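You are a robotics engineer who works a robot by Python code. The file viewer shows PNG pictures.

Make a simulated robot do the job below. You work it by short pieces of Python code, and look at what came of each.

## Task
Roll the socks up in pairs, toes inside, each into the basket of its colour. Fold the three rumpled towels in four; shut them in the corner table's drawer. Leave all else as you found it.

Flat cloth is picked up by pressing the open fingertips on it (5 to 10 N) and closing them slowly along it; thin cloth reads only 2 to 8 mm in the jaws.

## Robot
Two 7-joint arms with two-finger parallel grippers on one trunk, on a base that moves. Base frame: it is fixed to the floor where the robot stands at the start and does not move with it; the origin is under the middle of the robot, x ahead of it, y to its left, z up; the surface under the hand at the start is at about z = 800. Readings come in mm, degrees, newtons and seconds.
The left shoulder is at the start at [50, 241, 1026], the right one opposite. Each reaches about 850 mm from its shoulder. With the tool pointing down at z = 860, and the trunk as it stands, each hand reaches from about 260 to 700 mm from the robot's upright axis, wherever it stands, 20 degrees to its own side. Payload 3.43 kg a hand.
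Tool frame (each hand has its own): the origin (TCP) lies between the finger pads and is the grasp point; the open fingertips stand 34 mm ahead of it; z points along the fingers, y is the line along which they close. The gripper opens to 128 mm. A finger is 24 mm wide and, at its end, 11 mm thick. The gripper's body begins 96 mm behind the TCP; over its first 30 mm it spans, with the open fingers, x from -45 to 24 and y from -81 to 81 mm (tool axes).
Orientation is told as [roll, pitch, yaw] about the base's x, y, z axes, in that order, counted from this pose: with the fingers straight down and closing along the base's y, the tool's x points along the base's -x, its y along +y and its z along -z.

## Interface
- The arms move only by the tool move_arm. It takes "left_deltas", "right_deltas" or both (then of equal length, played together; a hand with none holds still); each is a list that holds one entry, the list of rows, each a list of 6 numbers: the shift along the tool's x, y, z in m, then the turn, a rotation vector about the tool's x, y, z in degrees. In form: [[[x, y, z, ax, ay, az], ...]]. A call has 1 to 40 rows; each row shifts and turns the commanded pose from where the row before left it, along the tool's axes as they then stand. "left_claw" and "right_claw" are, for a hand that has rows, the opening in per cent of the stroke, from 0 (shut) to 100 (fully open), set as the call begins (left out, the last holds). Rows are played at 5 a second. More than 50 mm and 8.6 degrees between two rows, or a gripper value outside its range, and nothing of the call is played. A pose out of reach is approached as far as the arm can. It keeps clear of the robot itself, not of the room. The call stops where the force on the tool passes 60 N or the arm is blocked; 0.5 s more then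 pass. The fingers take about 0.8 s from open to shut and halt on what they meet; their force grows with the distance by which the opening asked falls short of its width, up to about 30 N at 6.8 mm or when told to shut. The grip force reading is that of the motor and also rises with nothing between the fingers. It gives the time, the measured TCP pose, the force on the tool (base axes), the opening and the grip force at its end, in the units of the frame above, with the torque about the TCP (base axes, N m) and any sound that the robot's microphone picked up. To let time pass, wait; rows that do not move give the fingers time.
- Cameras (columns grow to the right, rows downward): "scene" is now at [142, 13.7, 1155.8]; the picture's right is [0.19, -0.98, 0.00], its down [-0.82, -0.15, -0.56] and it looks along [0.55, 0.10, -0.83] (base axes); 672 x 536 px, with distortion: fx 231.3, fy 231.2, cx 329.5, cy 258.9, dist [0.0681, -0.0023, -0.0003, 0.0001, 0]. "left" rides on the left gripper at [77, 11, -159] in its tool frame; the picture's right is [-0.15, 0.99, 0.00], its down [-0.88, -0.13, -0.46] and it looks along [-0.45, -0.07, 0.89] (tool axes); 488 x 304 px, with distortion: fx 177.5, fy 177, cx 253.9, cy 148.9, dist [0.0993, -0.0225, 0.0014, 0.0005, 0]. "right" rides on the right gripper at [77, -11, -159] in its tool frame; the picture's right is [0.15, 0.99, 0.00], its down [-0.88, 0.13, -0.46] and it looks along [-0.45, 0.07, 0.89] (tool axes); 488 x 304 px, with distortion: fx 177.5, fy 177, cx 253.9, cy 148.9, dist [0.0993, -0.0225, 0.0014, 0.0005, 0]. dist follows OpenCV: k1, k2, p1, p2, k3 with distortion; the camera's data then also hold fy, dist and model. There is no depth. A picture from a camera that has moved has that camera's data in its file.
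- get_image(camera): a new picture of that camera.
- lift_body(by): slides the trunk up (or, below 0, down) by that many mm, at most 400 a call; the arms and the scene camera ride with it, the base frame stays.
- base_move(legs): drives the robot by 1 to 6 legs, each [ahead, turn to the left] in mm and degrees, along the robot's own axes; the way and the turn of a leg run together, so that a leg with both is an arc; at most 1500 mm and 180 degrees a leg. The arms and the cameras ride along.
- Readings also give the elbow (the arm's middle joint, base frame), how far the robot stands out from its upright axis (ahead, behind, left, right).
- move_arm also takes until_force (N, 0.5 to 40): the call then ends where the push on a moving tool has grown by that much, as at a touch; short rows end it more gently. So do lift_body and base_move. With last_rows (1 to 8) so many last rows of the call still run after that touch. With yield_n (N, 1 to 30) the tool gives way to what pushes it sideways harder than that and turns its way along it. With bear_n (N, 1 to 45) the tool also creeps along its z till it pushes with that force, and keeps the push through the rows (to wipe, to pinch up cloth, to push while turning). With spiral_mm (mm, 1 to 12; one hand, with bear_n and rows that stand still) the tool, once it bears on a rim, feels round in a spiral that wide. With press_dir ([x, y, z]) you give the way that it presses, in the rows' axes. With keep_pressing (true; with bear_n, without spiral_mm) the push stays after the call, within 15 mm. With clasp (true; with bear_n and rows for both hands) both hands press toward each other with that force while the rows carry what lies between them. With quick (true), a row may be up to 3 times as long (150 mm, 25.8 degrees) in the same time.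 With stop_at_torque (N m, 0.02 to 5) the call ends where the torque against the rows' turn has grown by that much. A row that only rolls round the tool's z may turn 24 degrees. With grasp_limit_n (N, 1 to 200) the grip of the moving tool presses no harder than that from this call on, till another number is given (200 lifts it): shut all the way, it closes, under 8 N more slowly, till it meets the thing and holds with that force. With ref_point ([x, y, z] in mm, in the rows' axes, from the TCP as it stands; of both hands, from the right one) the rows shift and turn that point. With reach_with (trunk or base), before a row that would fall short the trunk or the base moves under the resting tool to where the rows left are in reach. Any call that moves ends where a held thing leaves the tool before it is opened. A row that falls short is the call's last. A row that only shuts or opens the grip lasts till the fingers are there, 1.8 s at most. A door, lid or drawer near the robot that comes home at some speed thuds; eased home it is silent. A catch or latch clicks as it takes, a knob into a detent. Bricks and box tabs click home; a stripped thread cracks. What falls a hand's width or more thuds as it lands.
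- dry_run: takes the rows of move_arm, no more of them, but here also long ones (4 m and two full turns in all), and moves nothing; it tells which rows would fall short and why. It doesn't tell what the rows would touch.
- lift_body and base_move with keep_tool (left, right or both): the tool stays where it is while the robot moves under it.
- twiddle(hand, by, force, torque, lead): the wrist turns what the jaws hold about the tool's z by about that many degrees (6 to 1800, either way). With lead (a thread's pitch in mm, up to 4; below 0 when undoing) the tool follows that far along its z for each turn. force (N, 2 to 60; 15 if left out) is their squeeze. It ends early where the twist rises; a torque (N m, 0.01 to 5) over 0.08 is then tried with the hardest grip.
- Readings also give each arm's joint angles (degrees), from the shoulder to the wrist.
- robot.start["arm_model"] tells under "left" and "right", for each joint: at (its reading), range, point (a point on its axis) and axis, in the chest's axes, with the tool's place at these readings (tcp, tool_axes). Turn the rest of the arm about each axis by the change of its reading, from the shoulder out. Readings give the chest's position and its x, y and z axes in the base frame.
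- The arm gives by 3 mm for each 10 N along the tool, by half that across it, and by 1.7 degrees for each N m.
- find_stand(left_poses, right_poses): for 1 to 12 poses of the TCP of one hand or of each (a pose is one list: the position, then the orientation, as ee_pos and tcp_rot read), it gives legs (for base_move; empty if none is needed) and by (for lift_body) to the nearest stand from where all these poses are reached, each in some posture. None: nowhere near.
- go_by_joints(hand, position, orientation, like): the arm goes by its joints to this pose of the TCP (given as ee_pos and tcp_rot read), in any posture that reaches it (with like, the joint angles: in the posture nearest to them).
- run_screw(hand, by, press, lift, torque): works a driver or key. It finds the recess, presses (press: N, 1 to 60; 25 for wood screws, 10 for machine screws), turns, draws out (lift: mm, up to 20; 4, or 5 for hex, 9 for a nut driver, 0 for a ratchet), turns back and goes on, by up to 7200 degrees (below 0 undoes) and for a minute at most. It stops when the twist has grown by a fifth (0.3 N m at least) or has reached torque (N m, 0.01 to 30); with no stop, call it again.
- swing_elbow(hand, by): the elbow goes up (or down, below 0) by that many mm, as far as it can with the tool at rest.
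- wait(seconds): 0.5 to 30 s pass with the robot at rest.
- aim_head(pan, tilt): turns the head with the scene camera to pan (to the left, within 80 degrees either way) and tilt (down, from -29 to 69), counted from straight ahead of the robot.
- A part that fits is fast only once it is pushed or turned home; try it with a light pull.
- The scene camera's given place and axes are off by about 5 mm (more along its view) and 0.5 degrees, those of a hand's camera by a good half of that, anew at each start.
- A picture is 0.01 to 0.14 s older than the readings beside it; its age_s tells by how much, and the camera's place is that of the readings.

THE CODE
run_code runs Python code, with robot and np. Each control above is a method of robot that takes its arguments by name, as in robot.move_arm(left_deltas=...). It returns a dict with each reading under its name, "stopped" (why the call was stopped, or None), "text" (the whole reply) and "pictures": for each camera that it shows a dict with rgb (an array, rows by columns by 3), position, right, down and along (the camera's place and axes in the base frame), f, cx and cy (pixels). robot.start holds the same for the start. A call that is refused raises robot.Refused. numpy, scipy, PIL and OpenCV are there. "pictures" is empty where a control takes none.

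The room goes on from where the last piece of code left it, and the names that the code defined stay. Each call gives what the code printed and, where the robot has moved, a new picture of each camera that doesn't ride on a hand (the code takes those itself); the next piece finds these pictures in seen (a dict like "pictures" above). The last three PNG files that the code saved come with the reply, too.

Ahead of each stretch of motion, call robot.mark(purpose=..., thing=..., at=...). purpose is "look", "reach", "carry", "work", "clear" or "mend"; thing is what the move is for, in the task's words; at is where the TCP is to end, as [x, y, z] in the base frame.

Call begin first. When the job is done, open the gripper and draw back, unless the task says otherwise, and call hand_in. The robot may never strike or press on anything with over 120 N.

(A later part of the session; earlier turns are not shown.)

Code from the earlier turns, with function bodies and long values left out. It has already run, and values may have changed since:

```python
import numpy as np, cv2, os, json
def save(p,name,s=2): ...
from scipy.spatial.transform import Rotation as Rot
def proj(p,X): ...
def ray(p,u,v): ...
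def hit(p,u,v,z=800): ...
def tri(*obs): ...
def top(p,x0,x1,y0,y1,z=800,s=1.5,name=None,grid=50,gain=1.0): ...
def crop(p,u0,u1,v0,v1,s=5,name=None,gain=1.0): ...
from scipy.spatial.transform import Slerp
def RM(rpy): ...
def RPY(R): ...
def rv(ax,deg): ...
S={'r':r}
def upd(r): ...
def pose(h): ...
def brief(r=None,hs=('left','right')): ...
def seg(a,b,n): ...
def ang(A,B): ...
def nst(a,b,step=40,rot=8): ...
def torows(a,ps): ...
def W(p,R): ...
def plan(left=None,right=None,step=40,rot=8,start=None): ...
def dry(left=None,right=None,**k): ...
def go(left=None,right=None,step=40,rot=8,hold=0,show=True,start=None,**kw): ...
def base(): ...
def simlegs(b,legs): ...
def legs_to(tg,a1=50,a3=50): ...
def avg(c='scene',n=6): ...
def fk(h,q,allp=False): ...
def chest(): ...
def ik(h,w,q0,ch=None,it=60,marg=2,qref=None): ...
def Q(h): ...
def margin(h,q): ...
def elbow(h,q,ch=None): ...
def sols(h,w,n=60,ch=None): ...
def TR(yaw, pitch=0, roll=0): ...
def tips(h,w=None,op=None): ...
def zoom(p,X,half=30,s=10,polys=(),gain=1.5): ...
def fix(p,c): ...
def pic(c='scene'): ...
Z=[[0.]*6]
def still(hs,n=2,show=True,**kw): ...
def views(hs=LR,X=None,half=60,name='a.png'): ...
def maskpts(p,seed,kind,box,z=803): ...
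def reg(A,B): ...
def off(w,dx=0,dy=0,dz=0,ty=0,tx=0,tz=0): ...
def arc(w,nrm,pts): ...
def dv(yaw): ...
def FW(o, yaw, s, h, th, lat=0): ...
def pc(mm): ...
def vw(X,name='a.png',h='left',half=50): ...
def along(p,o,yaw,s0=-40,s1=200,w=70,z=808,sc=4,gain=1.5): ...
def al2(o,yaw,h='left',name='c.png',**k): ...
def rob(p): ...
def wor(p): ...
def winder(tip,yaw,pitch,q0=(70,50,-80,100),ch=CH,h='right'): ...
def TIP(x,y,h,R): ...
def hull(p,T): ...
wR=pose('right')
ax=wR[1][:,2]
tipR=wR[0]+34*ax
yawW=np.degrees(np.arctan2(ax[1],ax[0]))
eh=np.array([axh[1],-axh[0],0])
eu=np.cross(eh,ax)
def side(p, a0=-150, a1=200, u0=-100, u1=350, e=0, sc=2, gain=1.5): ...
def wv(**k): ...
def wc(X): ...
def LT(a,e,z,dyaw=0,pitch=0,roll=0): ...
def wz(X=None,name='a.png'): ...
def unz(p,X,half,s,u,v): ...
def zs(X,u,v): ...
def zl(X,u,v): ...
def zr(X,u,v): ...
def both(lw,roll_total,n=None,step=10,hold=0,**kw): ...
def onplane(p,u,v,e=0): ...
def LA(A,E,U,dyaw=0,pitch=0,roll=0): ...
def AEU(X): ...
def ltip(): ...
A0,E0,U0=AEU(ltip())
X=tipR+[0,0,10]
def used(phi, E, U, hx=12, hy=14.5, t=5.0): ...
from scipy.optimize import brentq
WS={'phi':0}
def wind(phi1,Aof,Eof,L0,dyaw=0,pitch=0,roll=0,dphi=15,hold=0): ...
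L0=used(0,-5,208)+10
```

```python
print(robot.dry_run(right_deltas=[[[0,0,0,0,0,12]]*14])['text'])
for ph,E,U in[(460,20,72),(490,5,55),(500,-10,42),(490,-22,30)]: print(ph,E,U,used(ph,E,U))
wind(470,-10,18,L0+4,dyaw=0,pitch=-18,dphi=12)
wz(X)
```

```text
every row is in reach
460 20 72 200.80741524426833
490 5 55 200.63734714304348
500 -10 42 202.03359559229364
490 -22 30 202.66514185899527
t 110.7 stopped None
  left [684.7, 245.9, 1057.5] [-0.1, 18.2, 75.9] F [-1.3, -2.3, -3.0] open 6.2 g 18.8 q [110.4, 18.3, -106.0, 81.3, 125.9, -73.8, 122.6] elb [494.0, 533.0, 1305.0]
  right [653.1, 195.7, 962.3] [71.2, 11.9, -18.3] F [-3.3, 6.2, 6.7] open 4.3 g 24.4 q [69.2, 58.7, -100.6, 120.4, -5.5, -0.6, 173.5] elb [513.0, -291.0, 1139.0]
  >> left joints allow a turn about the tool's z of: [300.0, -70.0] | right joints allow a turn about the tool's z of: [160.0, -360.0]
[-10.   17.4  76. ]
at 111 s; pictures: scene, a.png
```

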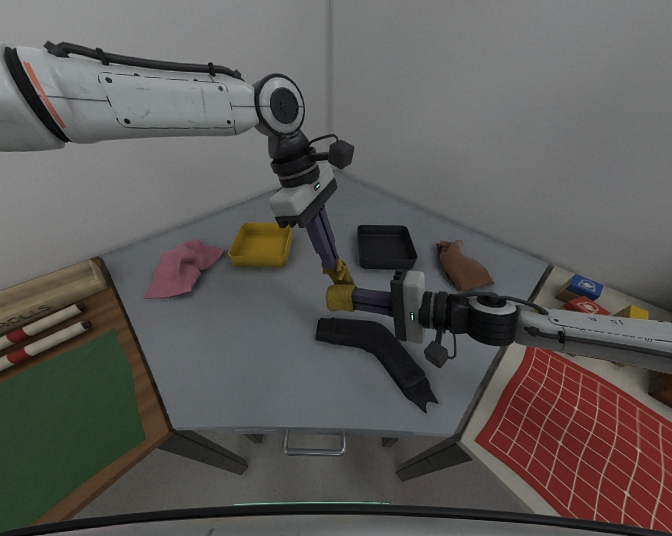

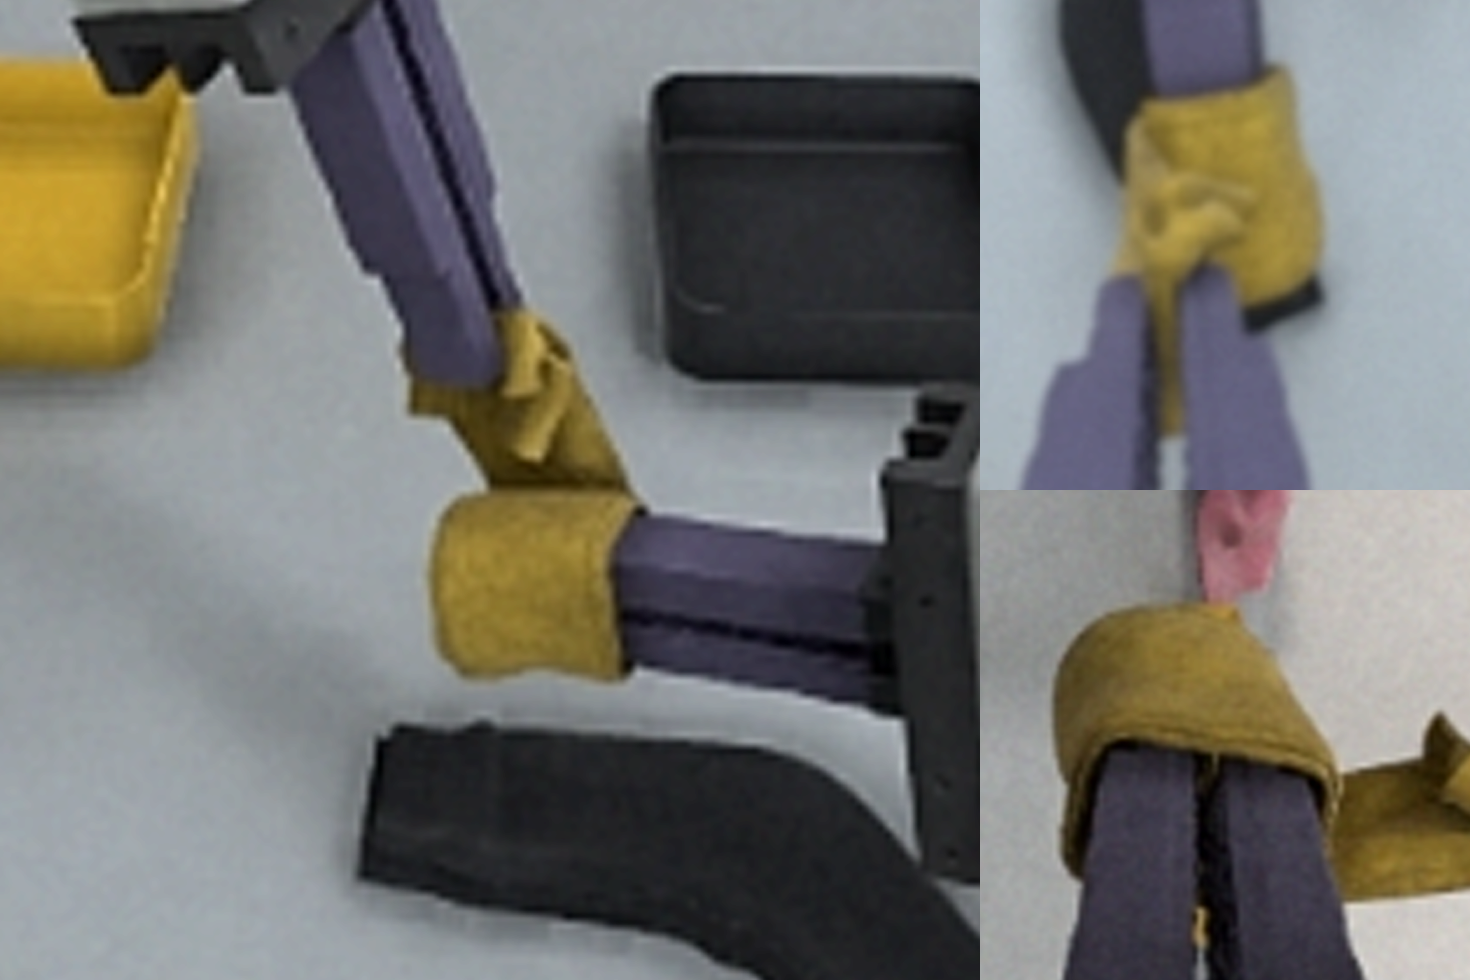

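```python
print(robot.dry_run(**plan(left=[LA(-10,0,50,0,-18),LA(-10,-18,38,0,-18),LA(13,0,50,0,-18),LA(13,0,-20,0,-18)],step=8))['text'])
both([LA(-8,8,61,0,-18),LA(-6,-5,49,0,-18),LA(-5,-17,39,0,-18)],22,step=9)
WS['phi']+=22
wz(X)
```

```text
every row is in reach
t 112.4 stopped None
  left [651.6, 247.3, 1022.7] [-0.1, 18.1, 75.8] F [3.6, -4.1, 0.4] open 6.5 g 19.5 q [109.1, 22.2, -107.8, 92.1, 122.0, -67.8, 127.6] elb [487.0, 553.0, 1296.0]
  right [651.7, 195.7, 961.3] [67.8, 32.8, -26.4] F [-8.0, 5.7, 2.5] open 4.0 g 24.3 q [69.3, 58.7, -100.8, 120.3, 16.8, -0.2, 173.4] elb [514.0, -291.0, 1139.0]
  >> left joints allow a turn about the tool's z of: [300.0, -70.0] | right joints allow a turn about the tool's z of: [140.0, -360.0]
at 113 s; pictures: scene, a.png
```

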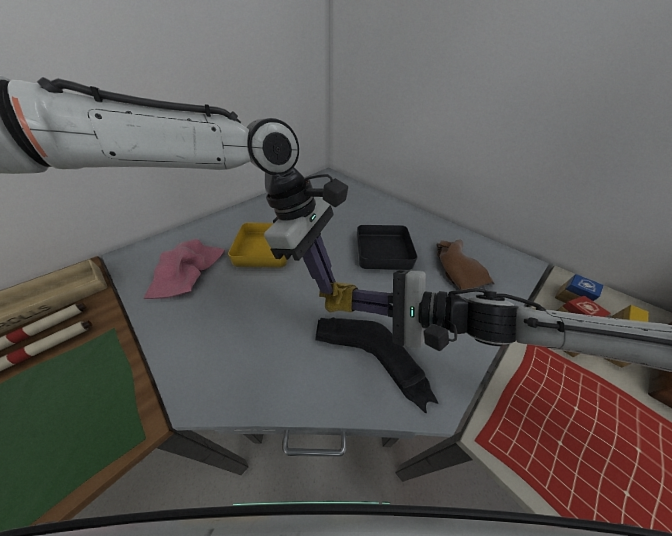

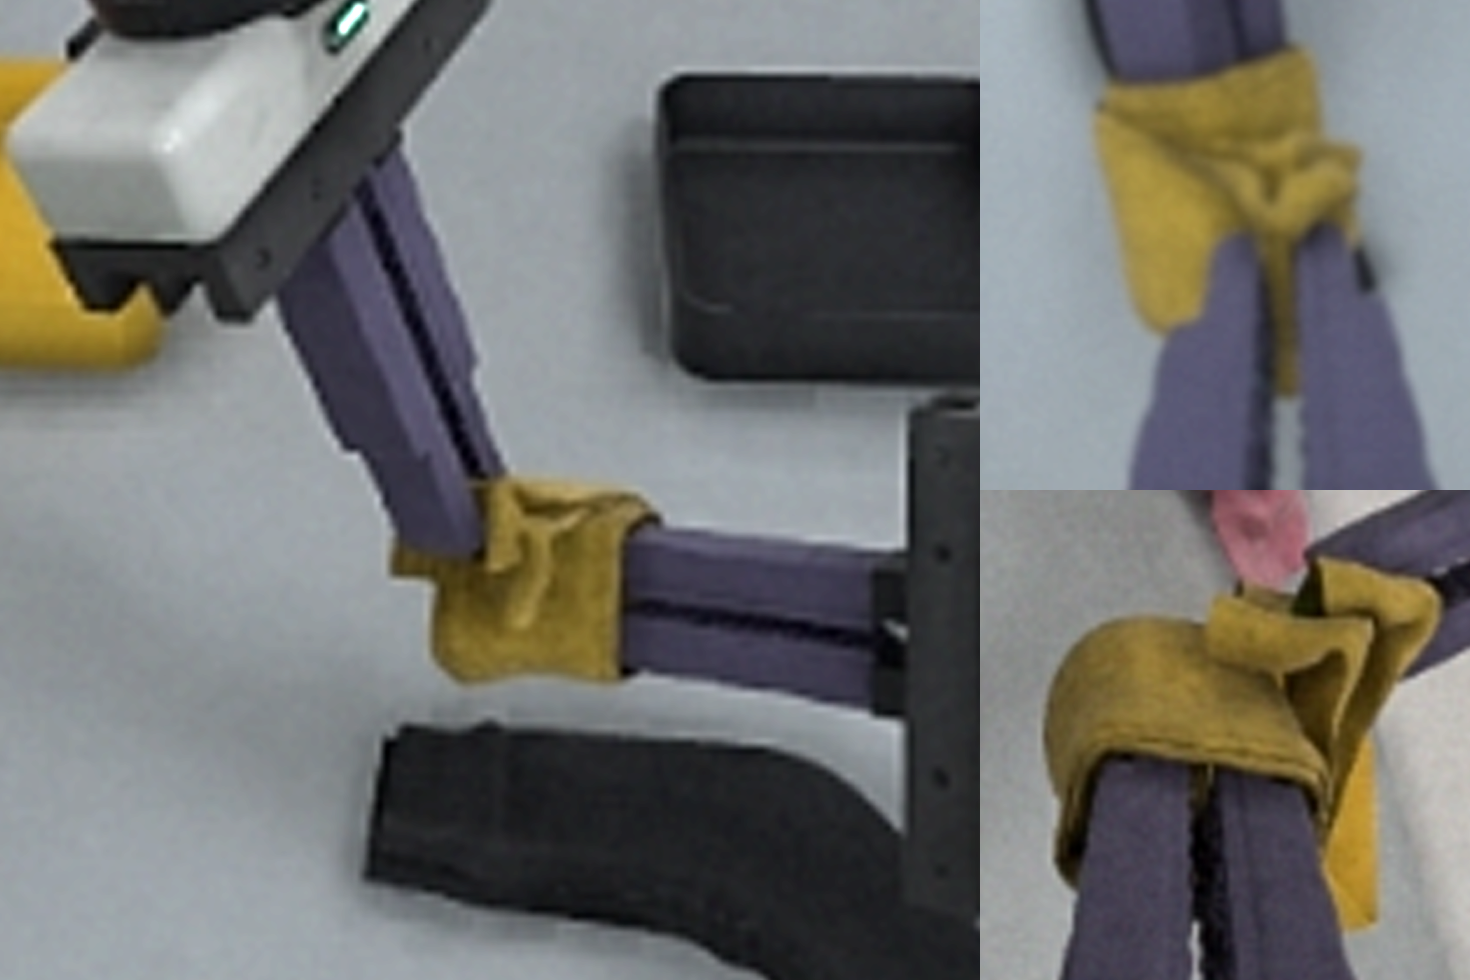

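```python
both([LA(-4,-23,36,0,-18),LA(-3,-29,31,0,-18)],-62,step=3)
WS['phi']-=62
wz(X)
```

```text
t 115.1 stopped None
  left [636.8, 251.2, 1012.5] [0.3, 18.0, 75.7] F [1.4, -0.1, 0.9] open 6.2 g 18.7 q [108.9, 23.9, -108.6, 96.0, 120.7, -66.3, 129.1] elb [483.0, 561.0, 1293.0]
  right [653.9, 194.2, 960.4] [69.3, -25.7, -4.8] F [-4.3, 4.6, 2.8] open 4.0 g 23.9 q [69.2, 58.8, -100.7, 120.0, -11.1, -0.1, 139.2] elb [513.0, -292.0, 1139.0]
  >> left joints allow a turn about the tool's z of: [310.0, -70.0] | right joints allow a turn about the tool's z of: [200.0, -360.0]
at 116 s; pictures: scene, a.png
```

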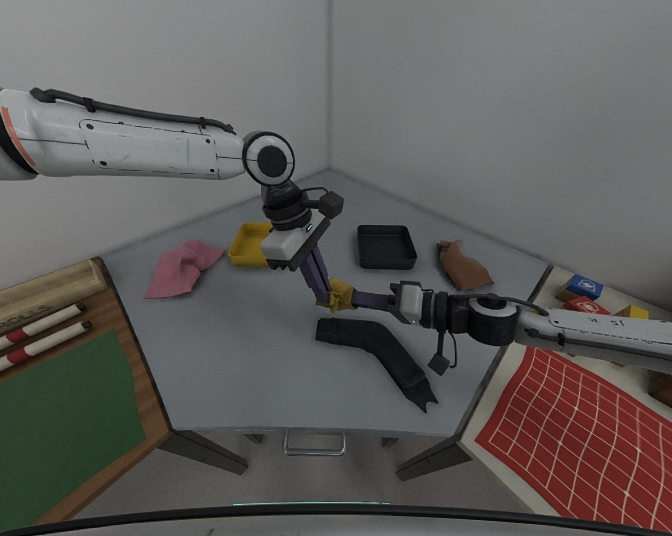

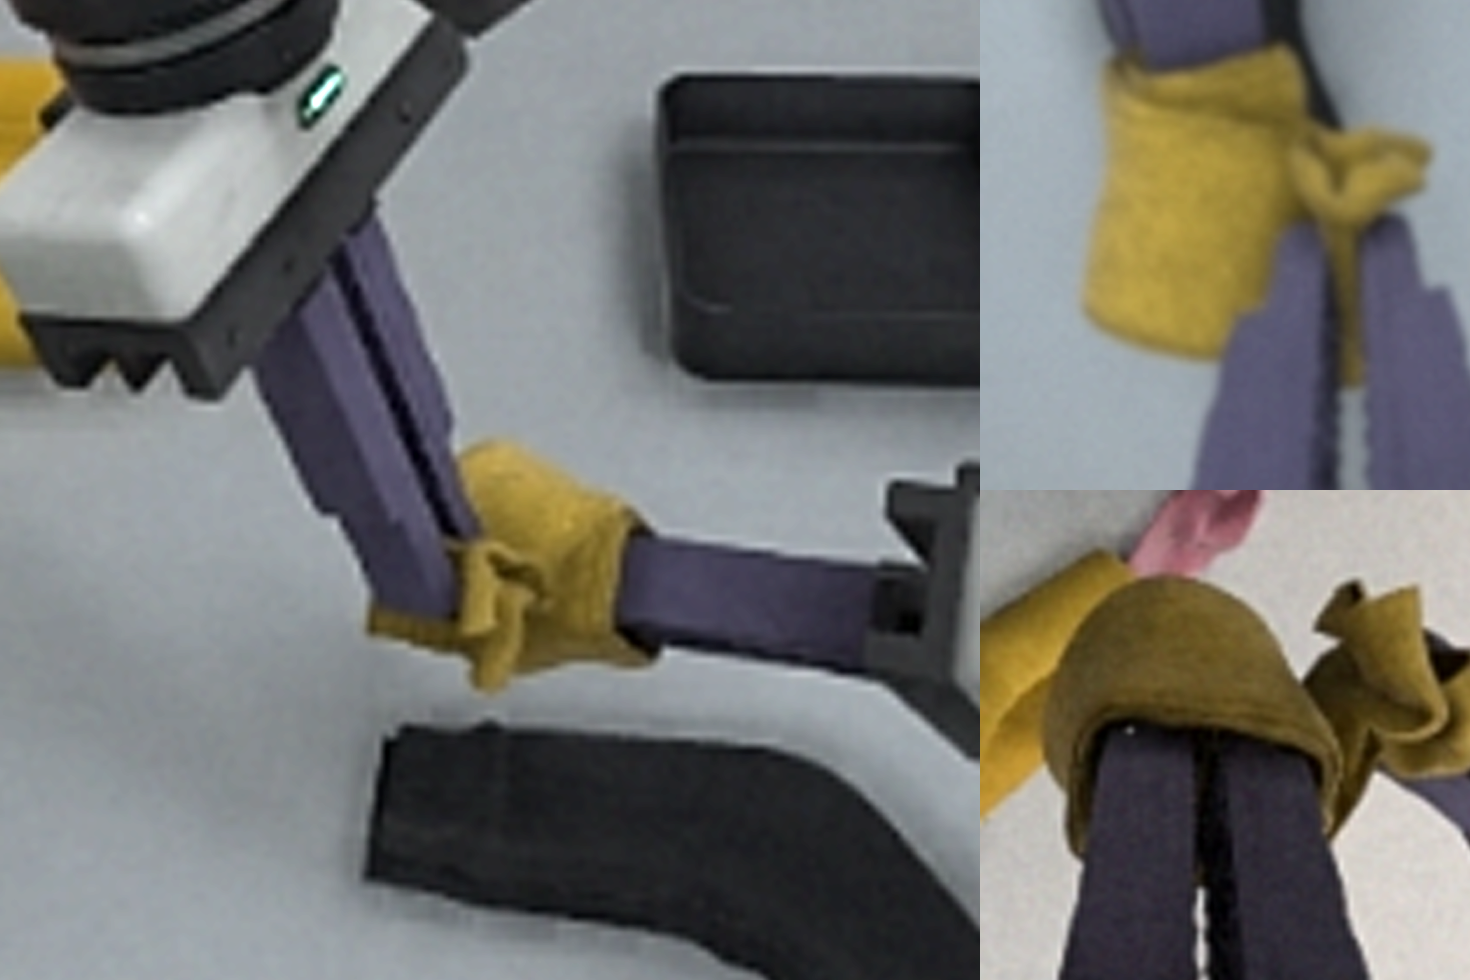

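```python
go(left=[LA(-3,-34,35,0,-18),LA(-3,-39,40,0,-18),LA(-3,-42,52,0,-18),LA(0,-38,66,0,-18)],step=8,left_claw=pc(24),show=False)
go(left=[LA(12,-5,55,0,-18)],step=14,left_claw=pc(84),hold=1)
wz(X)
```

```text
t 119.8 stopped None
  left [667.0, 265.1, 1030.8] [-0.2, 17.9, 75.7] F [-1.6, -1.1, 0.9] open 84.0 g 0.1 q [108.2, 23.3, -106.3, 88.4, 121.9, -71.3, 124.1] elb [485.0, 558.0, 1291.0]
  >> left joints allow a turn about the tool's z of: [300.0, -70.0]
at 120 s; pictures: scene, a.png
```

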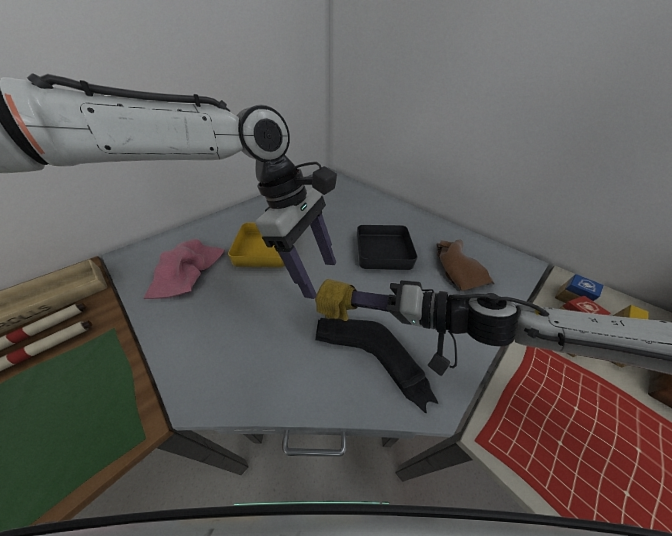

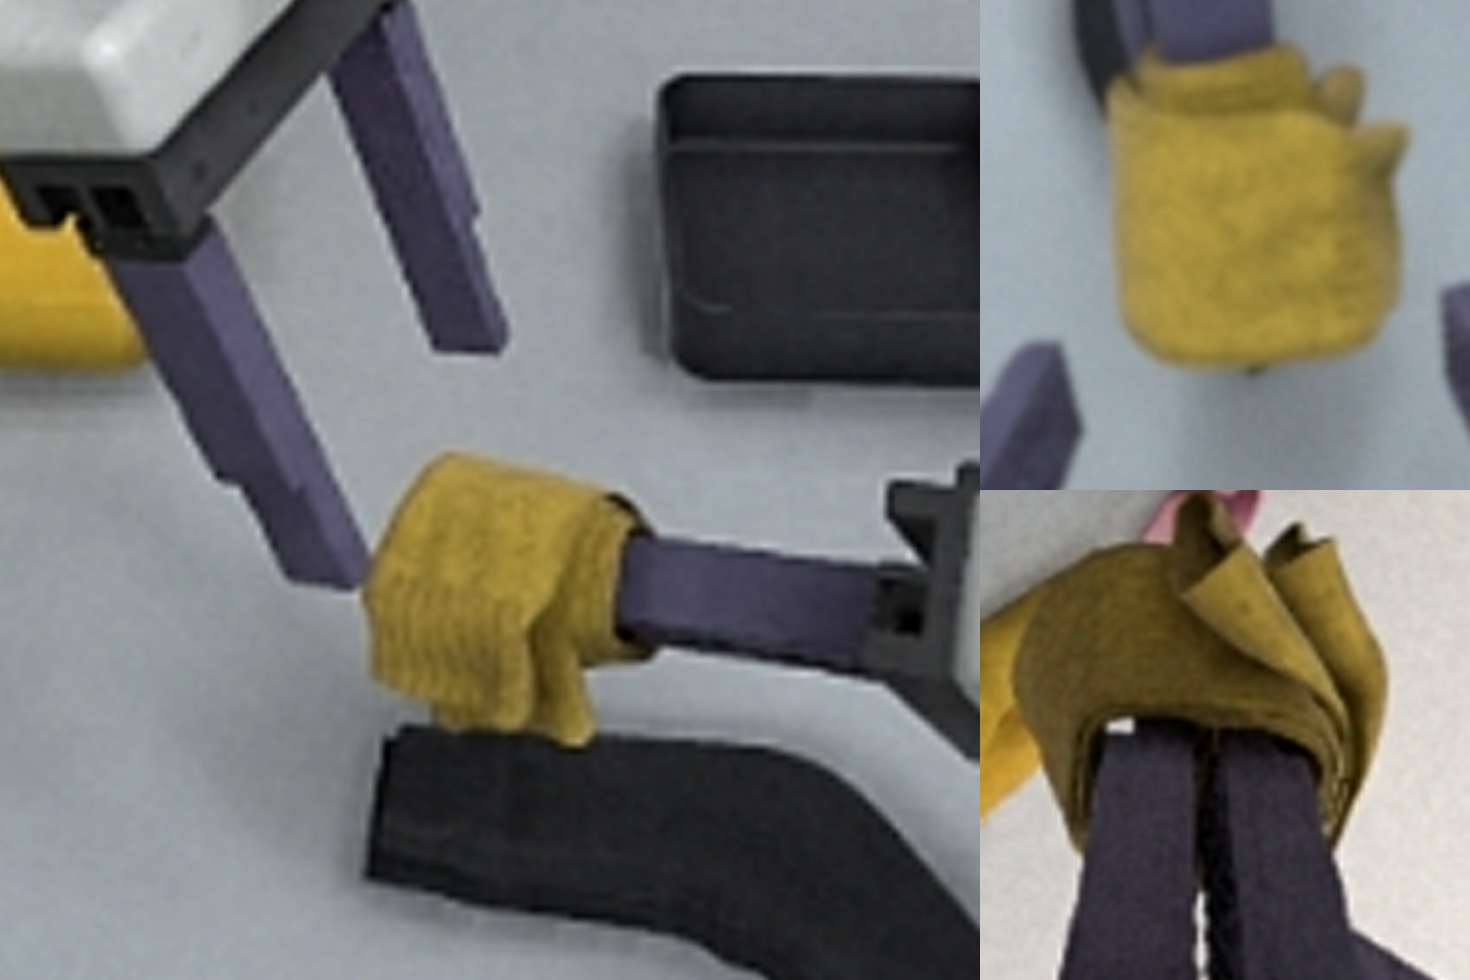

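```python
robot.mark(purpose='reach',thing='yellow sock roll',at=LA(13,0,-20,0,-18)[0].round().tolist())
go(left=[LA(13,-9,30,0,-18),LA(13,-9,-20,0,-18)],step=18,show=False)
go(left=[LA(13,-1,-20,0,-18)],step=3,left_claw=pc(30),hold=3)
X=tipR+[0,0,0]; wz(X)
```

```text
t 123.5 stopped None
  left [664.7, 241.9, 959.4] [0.1, 17.8, 75.7] F [-0.6, 0.2, 1.7] open 45.0 g 1.3 q [101.9, 19.3, -110.1, 88.3, 117.1, -63.5, 126.0] elb [503.0, 541.0, 1260.0]
  >> left joints allow a turn about the tool's z of: [300.0, -70.0]
at 124 s; pictures: scene, a.png
```

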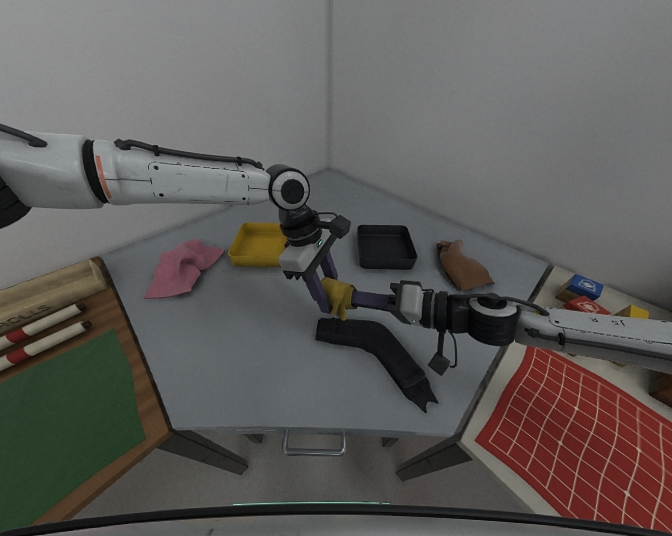

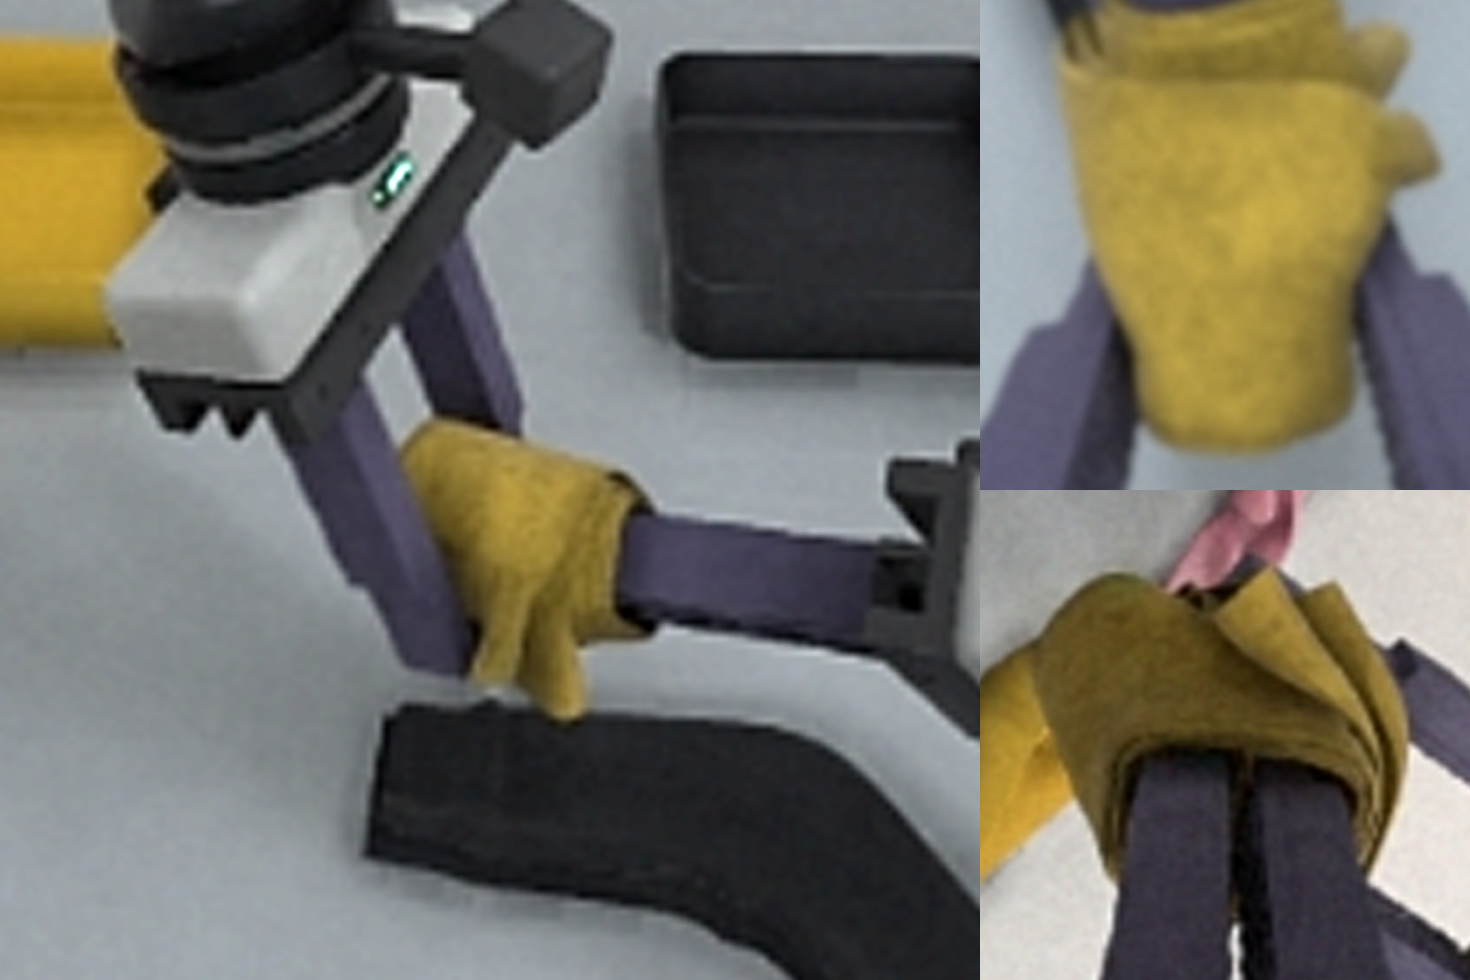

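```python
still(['left'],5,left_claw=pc(20),grasp_limit_n=200)
wz(X)
```

```text
t 125.2 stopped stopped in row 4 (left hand): the held thing left the tool; the commanded pose is now the measured one
  left [667.2, 246.6, 957.9] [-0.1, 17.5, 75.9] F [0.6, 2.7, -1.7] open 18.6 g 1.9 q [101.8, 19.7, -110.2, 88.1, 116.7, -63.6, 125.8] elb [502.0, 542.0, 1259.0]
  >> left joints allow a turn about the tool's z of: [300.0, -70.0] | stopped in row 4 (left hand): the held thing left the tool; the commanded pose is now the measured one
at 125 s; pictures: scene, a.png
```

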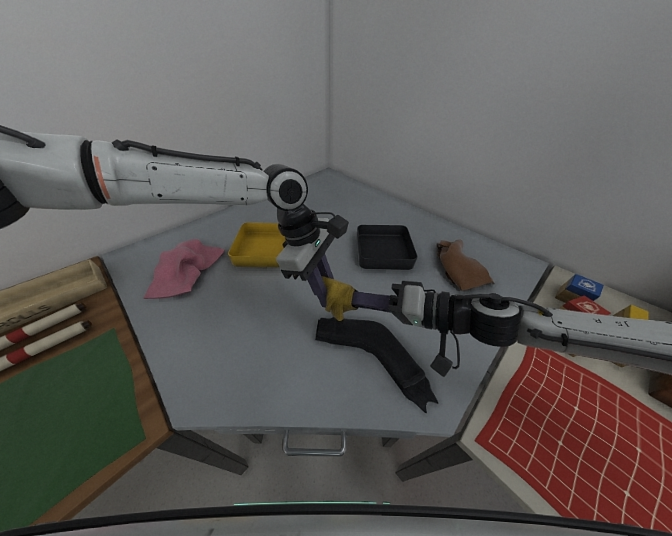

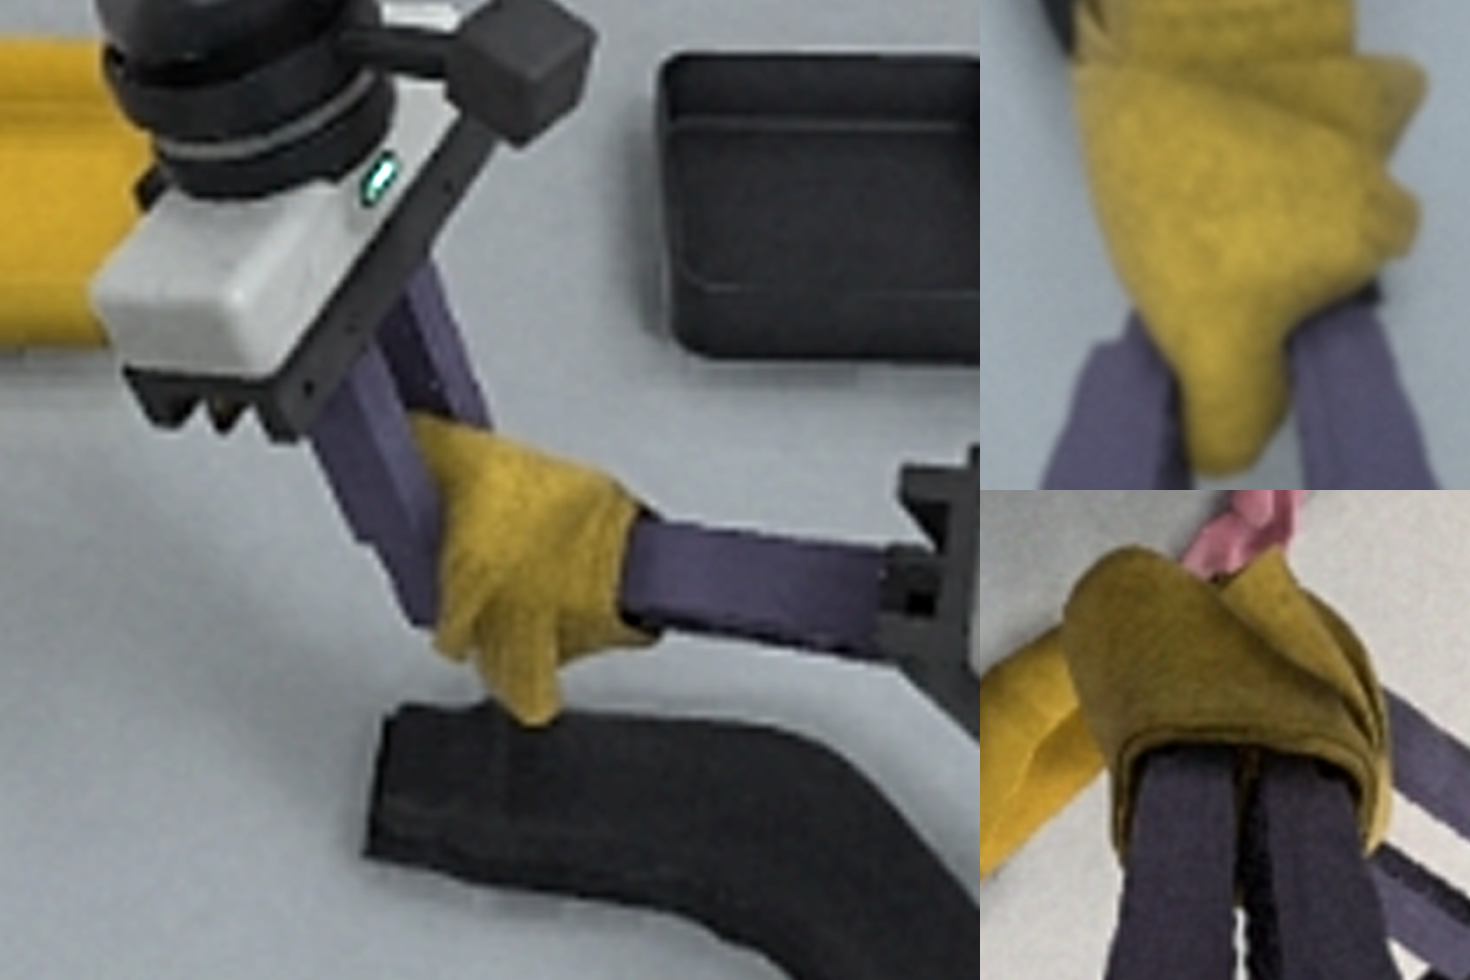

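```python
still(['left'],5,left_claw=0,grasp_limit_n=14)
if S['r']['left_opening']>3:
    robot.mark(purpose='clear',thing='yellow sock roll (right fingers out)',at=(pose('right')[0]-15*ax).round().tolist())
    still(['right'],3,right_claw=pc(9),grasp_limit_n=200)
    r=upd(robot.move_arm(right_deltas=[[[0,0,-.005,0,0,0]]*3+Z])); brief()
wz(X)
```

```text
t 127.7 stopped None
  left [667.8, 247.0, 957.7] [-0.1, 17.3, 75.7] F [0.3, 1.9, 0.9] open 7.4 g 14.7 q [101.7, 19.7, -110.1, 88.0, 116.5, -63.7, 125.6] elb [502.0, 542.0, 1259.0]
  >> left joints allow a turn about the tool's z of: [300.0, -70.0]
t 128.7 stopped None
  right [651.4, 192.1, 961.4] [69.6, -25.3, -4.4] F [-6.1, 1.1, 3.8] open 8.4 g 0.0 q [69.3, 59.4, -100.8, 120.2, -10.9, 1.0, 139.3] elb [511.0, -294.0, 1139.0]
  >> right joints allow a turn about the tool's z of: [130.0, -360.0]
t 129.7 stopped None
  left [666.9, 245.1, 958.0] [-0.1, 17.5, 75.7] F [-1.1, -1.8, 0.9] open 6.8 g 13.1 q [101.7, 19.5, -110.0, 88.0, 116.6, -63.7, 125.7] elb [503.0, 542.0, 1258.0]
  right [648.1, 179.3, 966.6] [69.6, -25.3, -4.4] F [-5.3, 5.8, 2.8] open 8.1 g 0.1 q [70.1, 62.2, -101.3, 121.6, -10.6, 2.4, 139.0] elb [502.0, -304.0, 1146.0]
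  >> right joints allow a turn about the tool's z of: [120.0, -360.0]
at 130 s; pictures: scene, a.png
```

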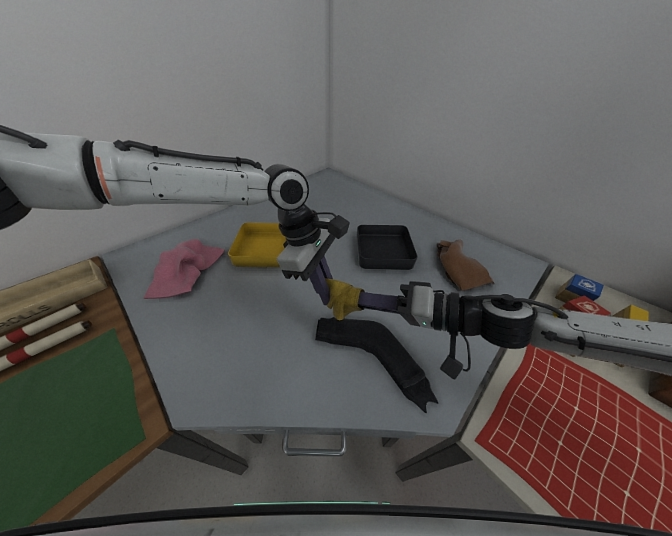

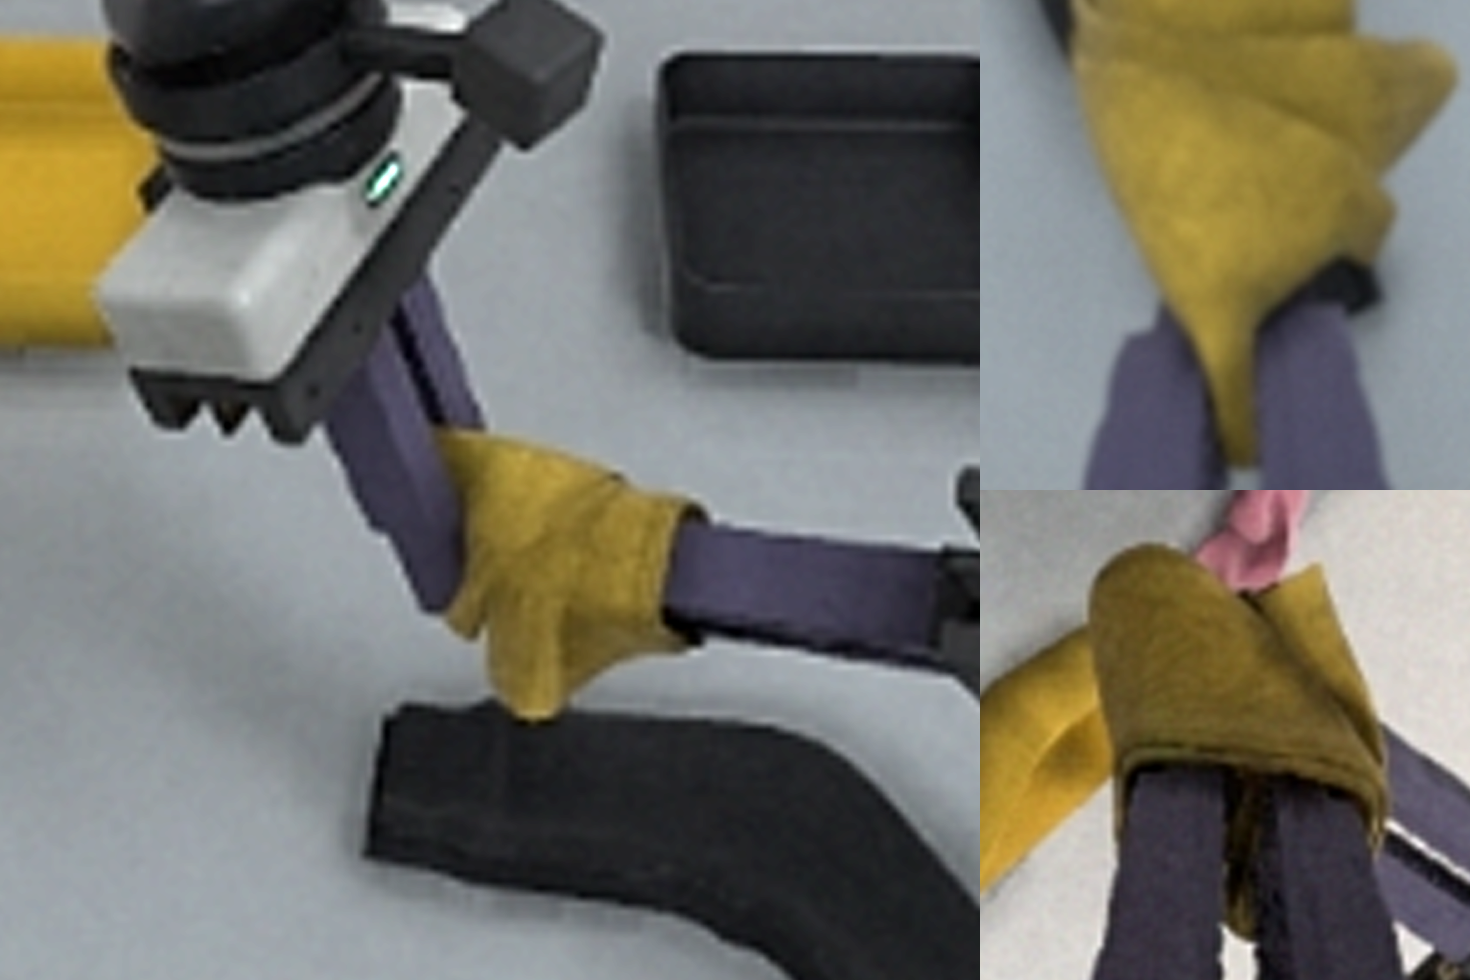

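```python
robot.mark(purpose='mend',thing='yellow sock roll: slacken the inner turn',at=wR[0].round().tolist())
r=upd(robot.move_arm(right_deltas=[[[0,0,.004,0,0,0]]*4+[[0,0,0,0,0,-12]]*6+Z],right_claw=pc(5))); brief()
wz(X)
```

```text
t 131.9 stopped stopped in row 7 (right hand): the held thing left the tool; the commanded pose is now the measured one
  left [667.3, 247.4, 957.9] [-0.1, 17.5, 75.7] F [-1.0, 1.1, 1.7] open 6.8 g 12.9 q [101.7, 19.8, -110.0, 88.1, 116.5, -63.7, 125.5] elb [502.0, 543.0, 1258.0]
  right [652.7, 192.0, 960.6] [56.2, -55.3, 15.2] F [-3.1, 0.5, 3.3] open 5.9 g 0.5 q [68.9, 59.3, -100.3, 120.0, -25.2, 0.9, 120.3] elb [511.0, -293.9, 1138.0]
  >> right joints allow a turn about the tool's z of: [240.0, -360.0] | stopped in row 7 (right hand): the held thing left the tool; the commanded pose is now the measured one
at 132 s; pictures: scene, a.png
```

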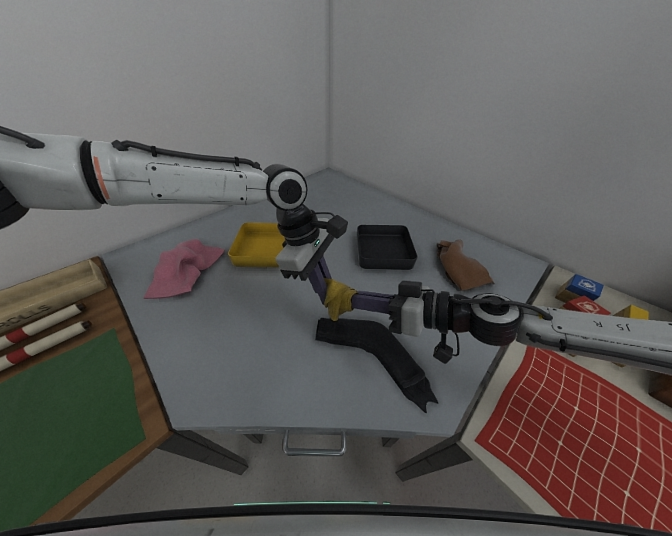

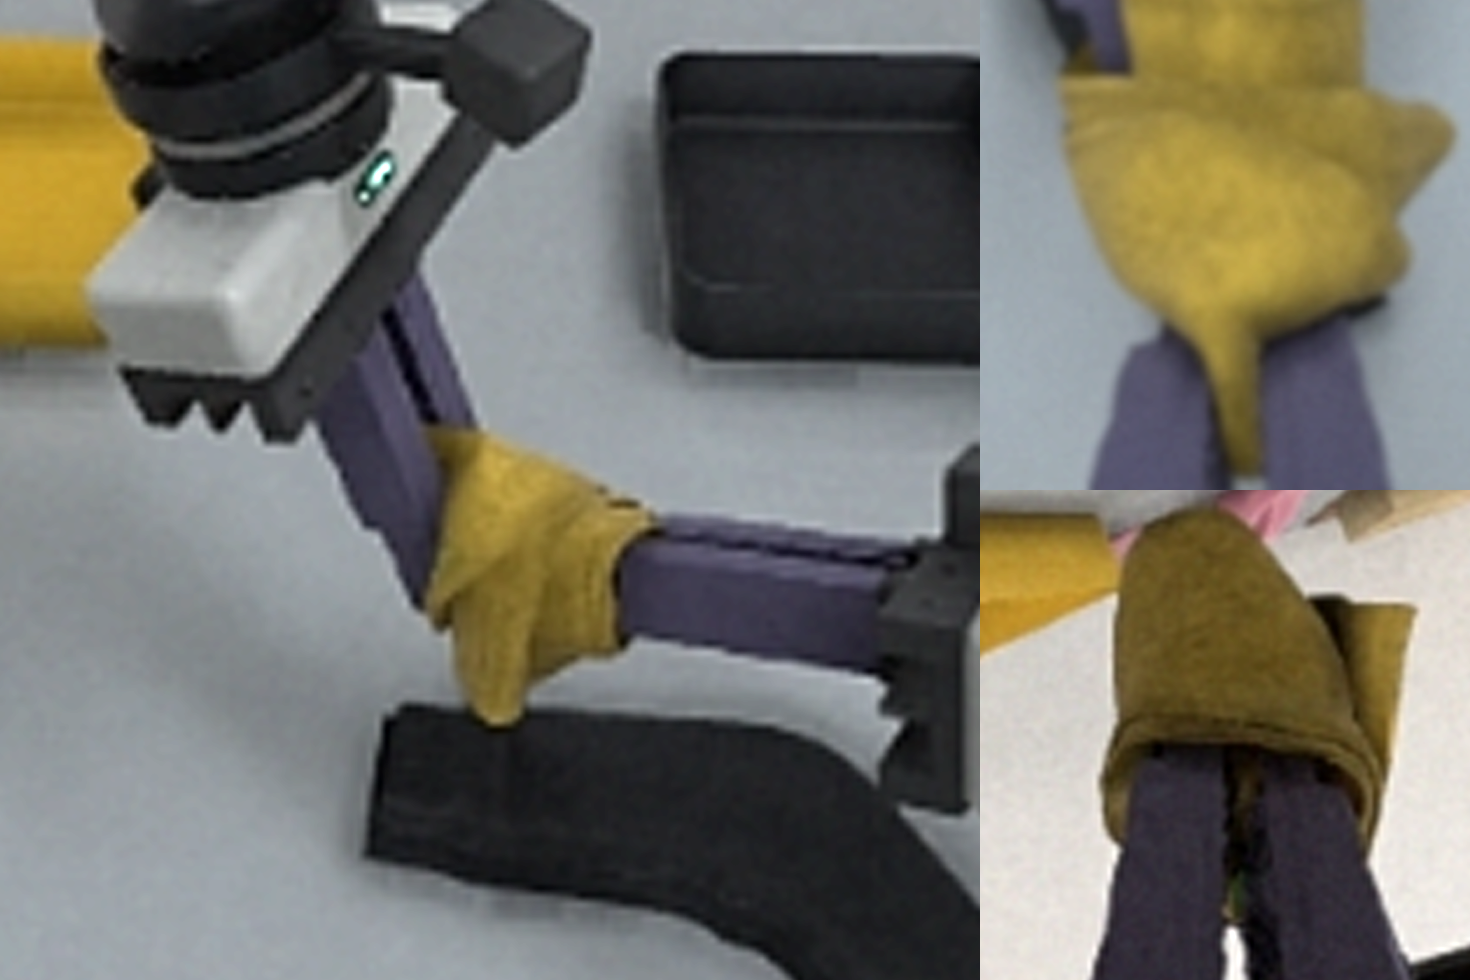

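```python
robot.mark(purpose='clear',thing='yellow sock roll (right fingers out)',at=(pose('right')[0]-70*ax).round().tolist())
r=upd(robot.move_arm(right_deltas=[[[0,0,0,0,0,-6]]*3+[[0,0,-.004,0,0,0]]*4+Z],right_claw=pc(9))); brief()
wz(X)
```

```text
t 133.8 stopped None
  left [667.2, 247.1, 957.7] [-0.1, 17.5, 75.7] F [-1.2, -0.2, 1.6] open 6.8 g 12.9 q [101.7, 19.8, -110.0, 88.1, 116.5, -63.8, 125.5] elb [502.0, 543.0, 1258.0]
  right [649.0, 177.7, 966.4] [31.4, -68.0, 42.7] F [-2.8, 2.4, 3.1] open 8.1 g 0.4 q [68.9, 62.6, -99.8, 122.0, -33.1, 2.1, 110.0] elb [499.0, -305.0, 1144.0]
  >> right joints allow a turn about the tool's z of: [170.0, -330.0]
at 134 s; pictures: scene, a.png
```

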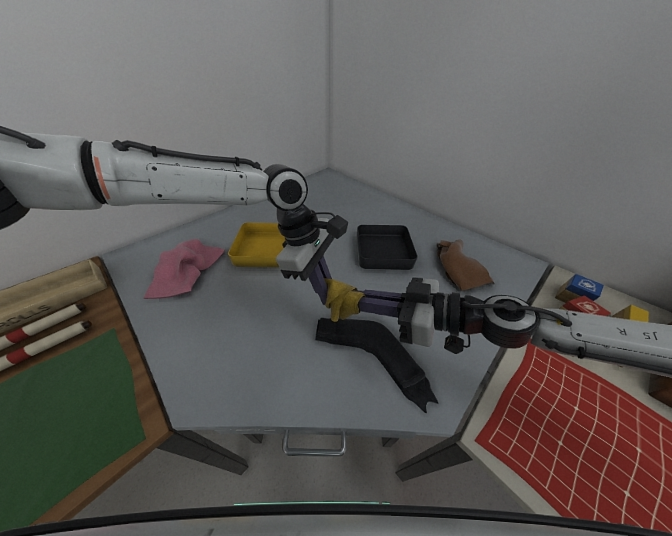

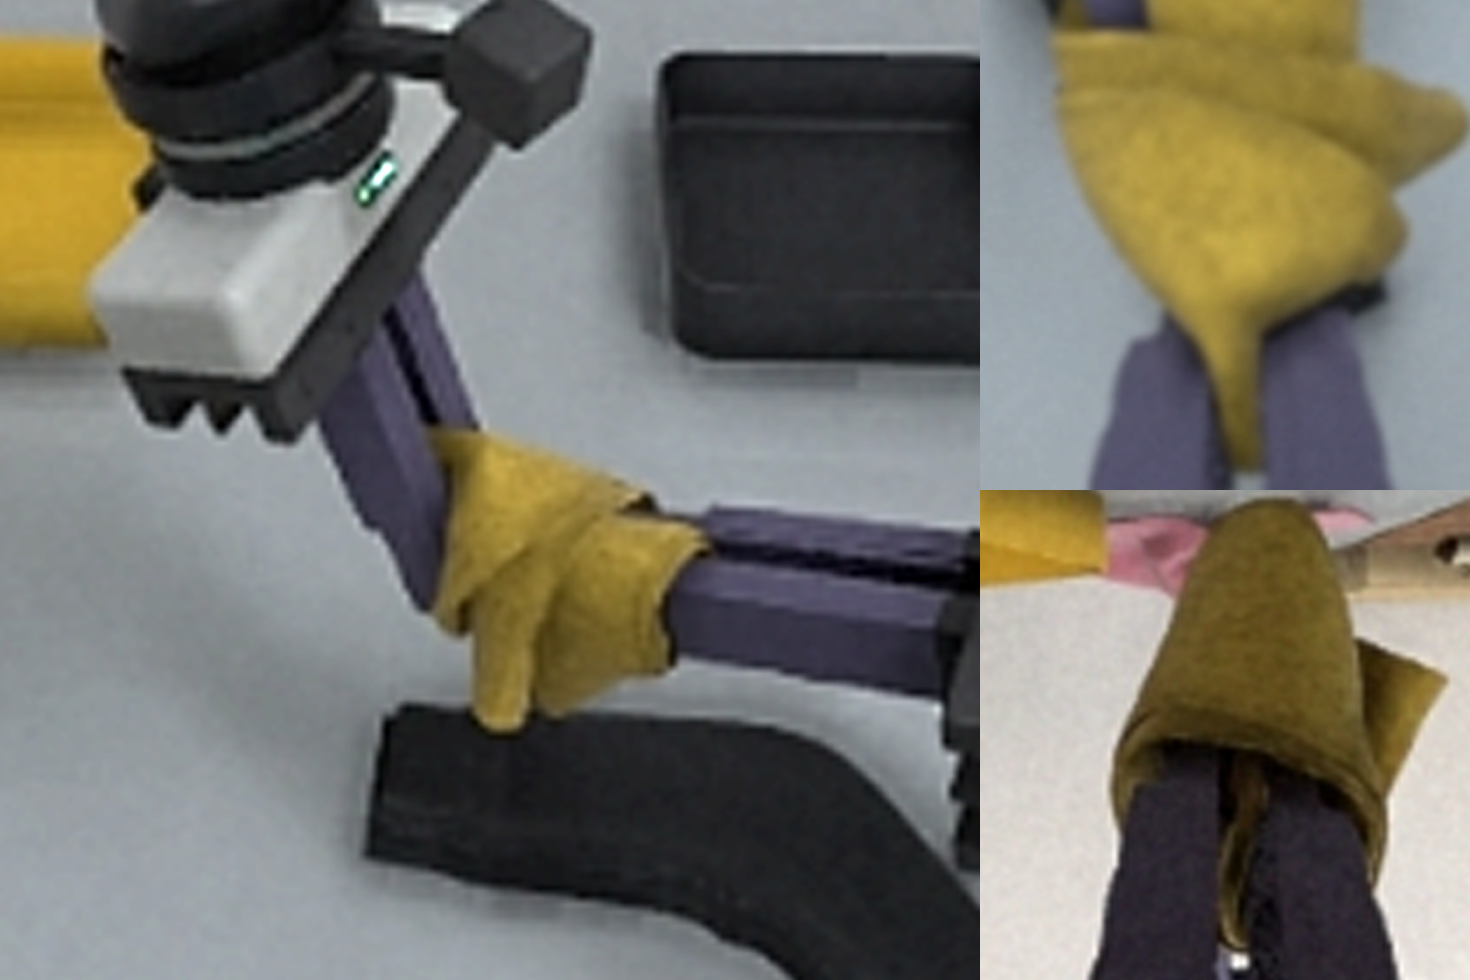

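```python
def RW(phi,A=0,E=0,U=0):
    R=wR[1]@rv([0,0,1],26+phi); return (wR[0]+A*ax+E*eh+U*eu,R)
def phi_now(ref):
    R=(wR[1]@rv([0,0,1],26+ref)).T@pose('right')[1]; return ref+np.degrees(Rot.from_matrix(R).as_rotvec()[2])
print(phi_now(376),AEU(pose('right')[0]+34*ax))
robot.mark(purpose='mend',thing='yellow sock roll: push it off from behind',at=LA(-60,0,-24,0,-18)[0].round().tolist())
go(right=[RW(380,-1),RW(425,-1)],step=5,rot=8,right_claw=pc(7))
go(left=[LA(19,-2,-20,0,-18),LA(22,-6,-18,0,-18),LA(22,-6,-10,0,-18),LA(22,-6,55,0,-18)],step=[2,2,4,25],left_claw=pc(72),grasp_limit_n=200)
wz(X)
```

```text
378.78450056224835 [-18.5  -0.6  -0. ]
t 136.9 stopped None
  right [653.5, 193.0, 961.2] [69.0, -30.0, -3.0] F [-6.1, 2.2, 3.4] open 6.5 g 1.0 q [68.5, 59.1, -100.0, 119.9, -7.5, 0.8, 130.8] elb [511.0, -293.0, 1137.0]
  >> right joints allow a turn about the tool's z of: [210.0, -360.0]
t 139.4 stopped None
  left [667.5, 273.5, 1028.9] [-0.2, 18.1, 75.7] F [-1.4, -1.1, 0.9] open 71.6 g 0.1 q [108.1, 24.6, -106.4, 88.8, 121.8, -71.5, 123.3] elb [482.0, 564.0, 1289.0]
  >> left joints allow a turn about the tool's z of: [300.0, -70.0]
at 140 s; pictures: scene, a.png
```

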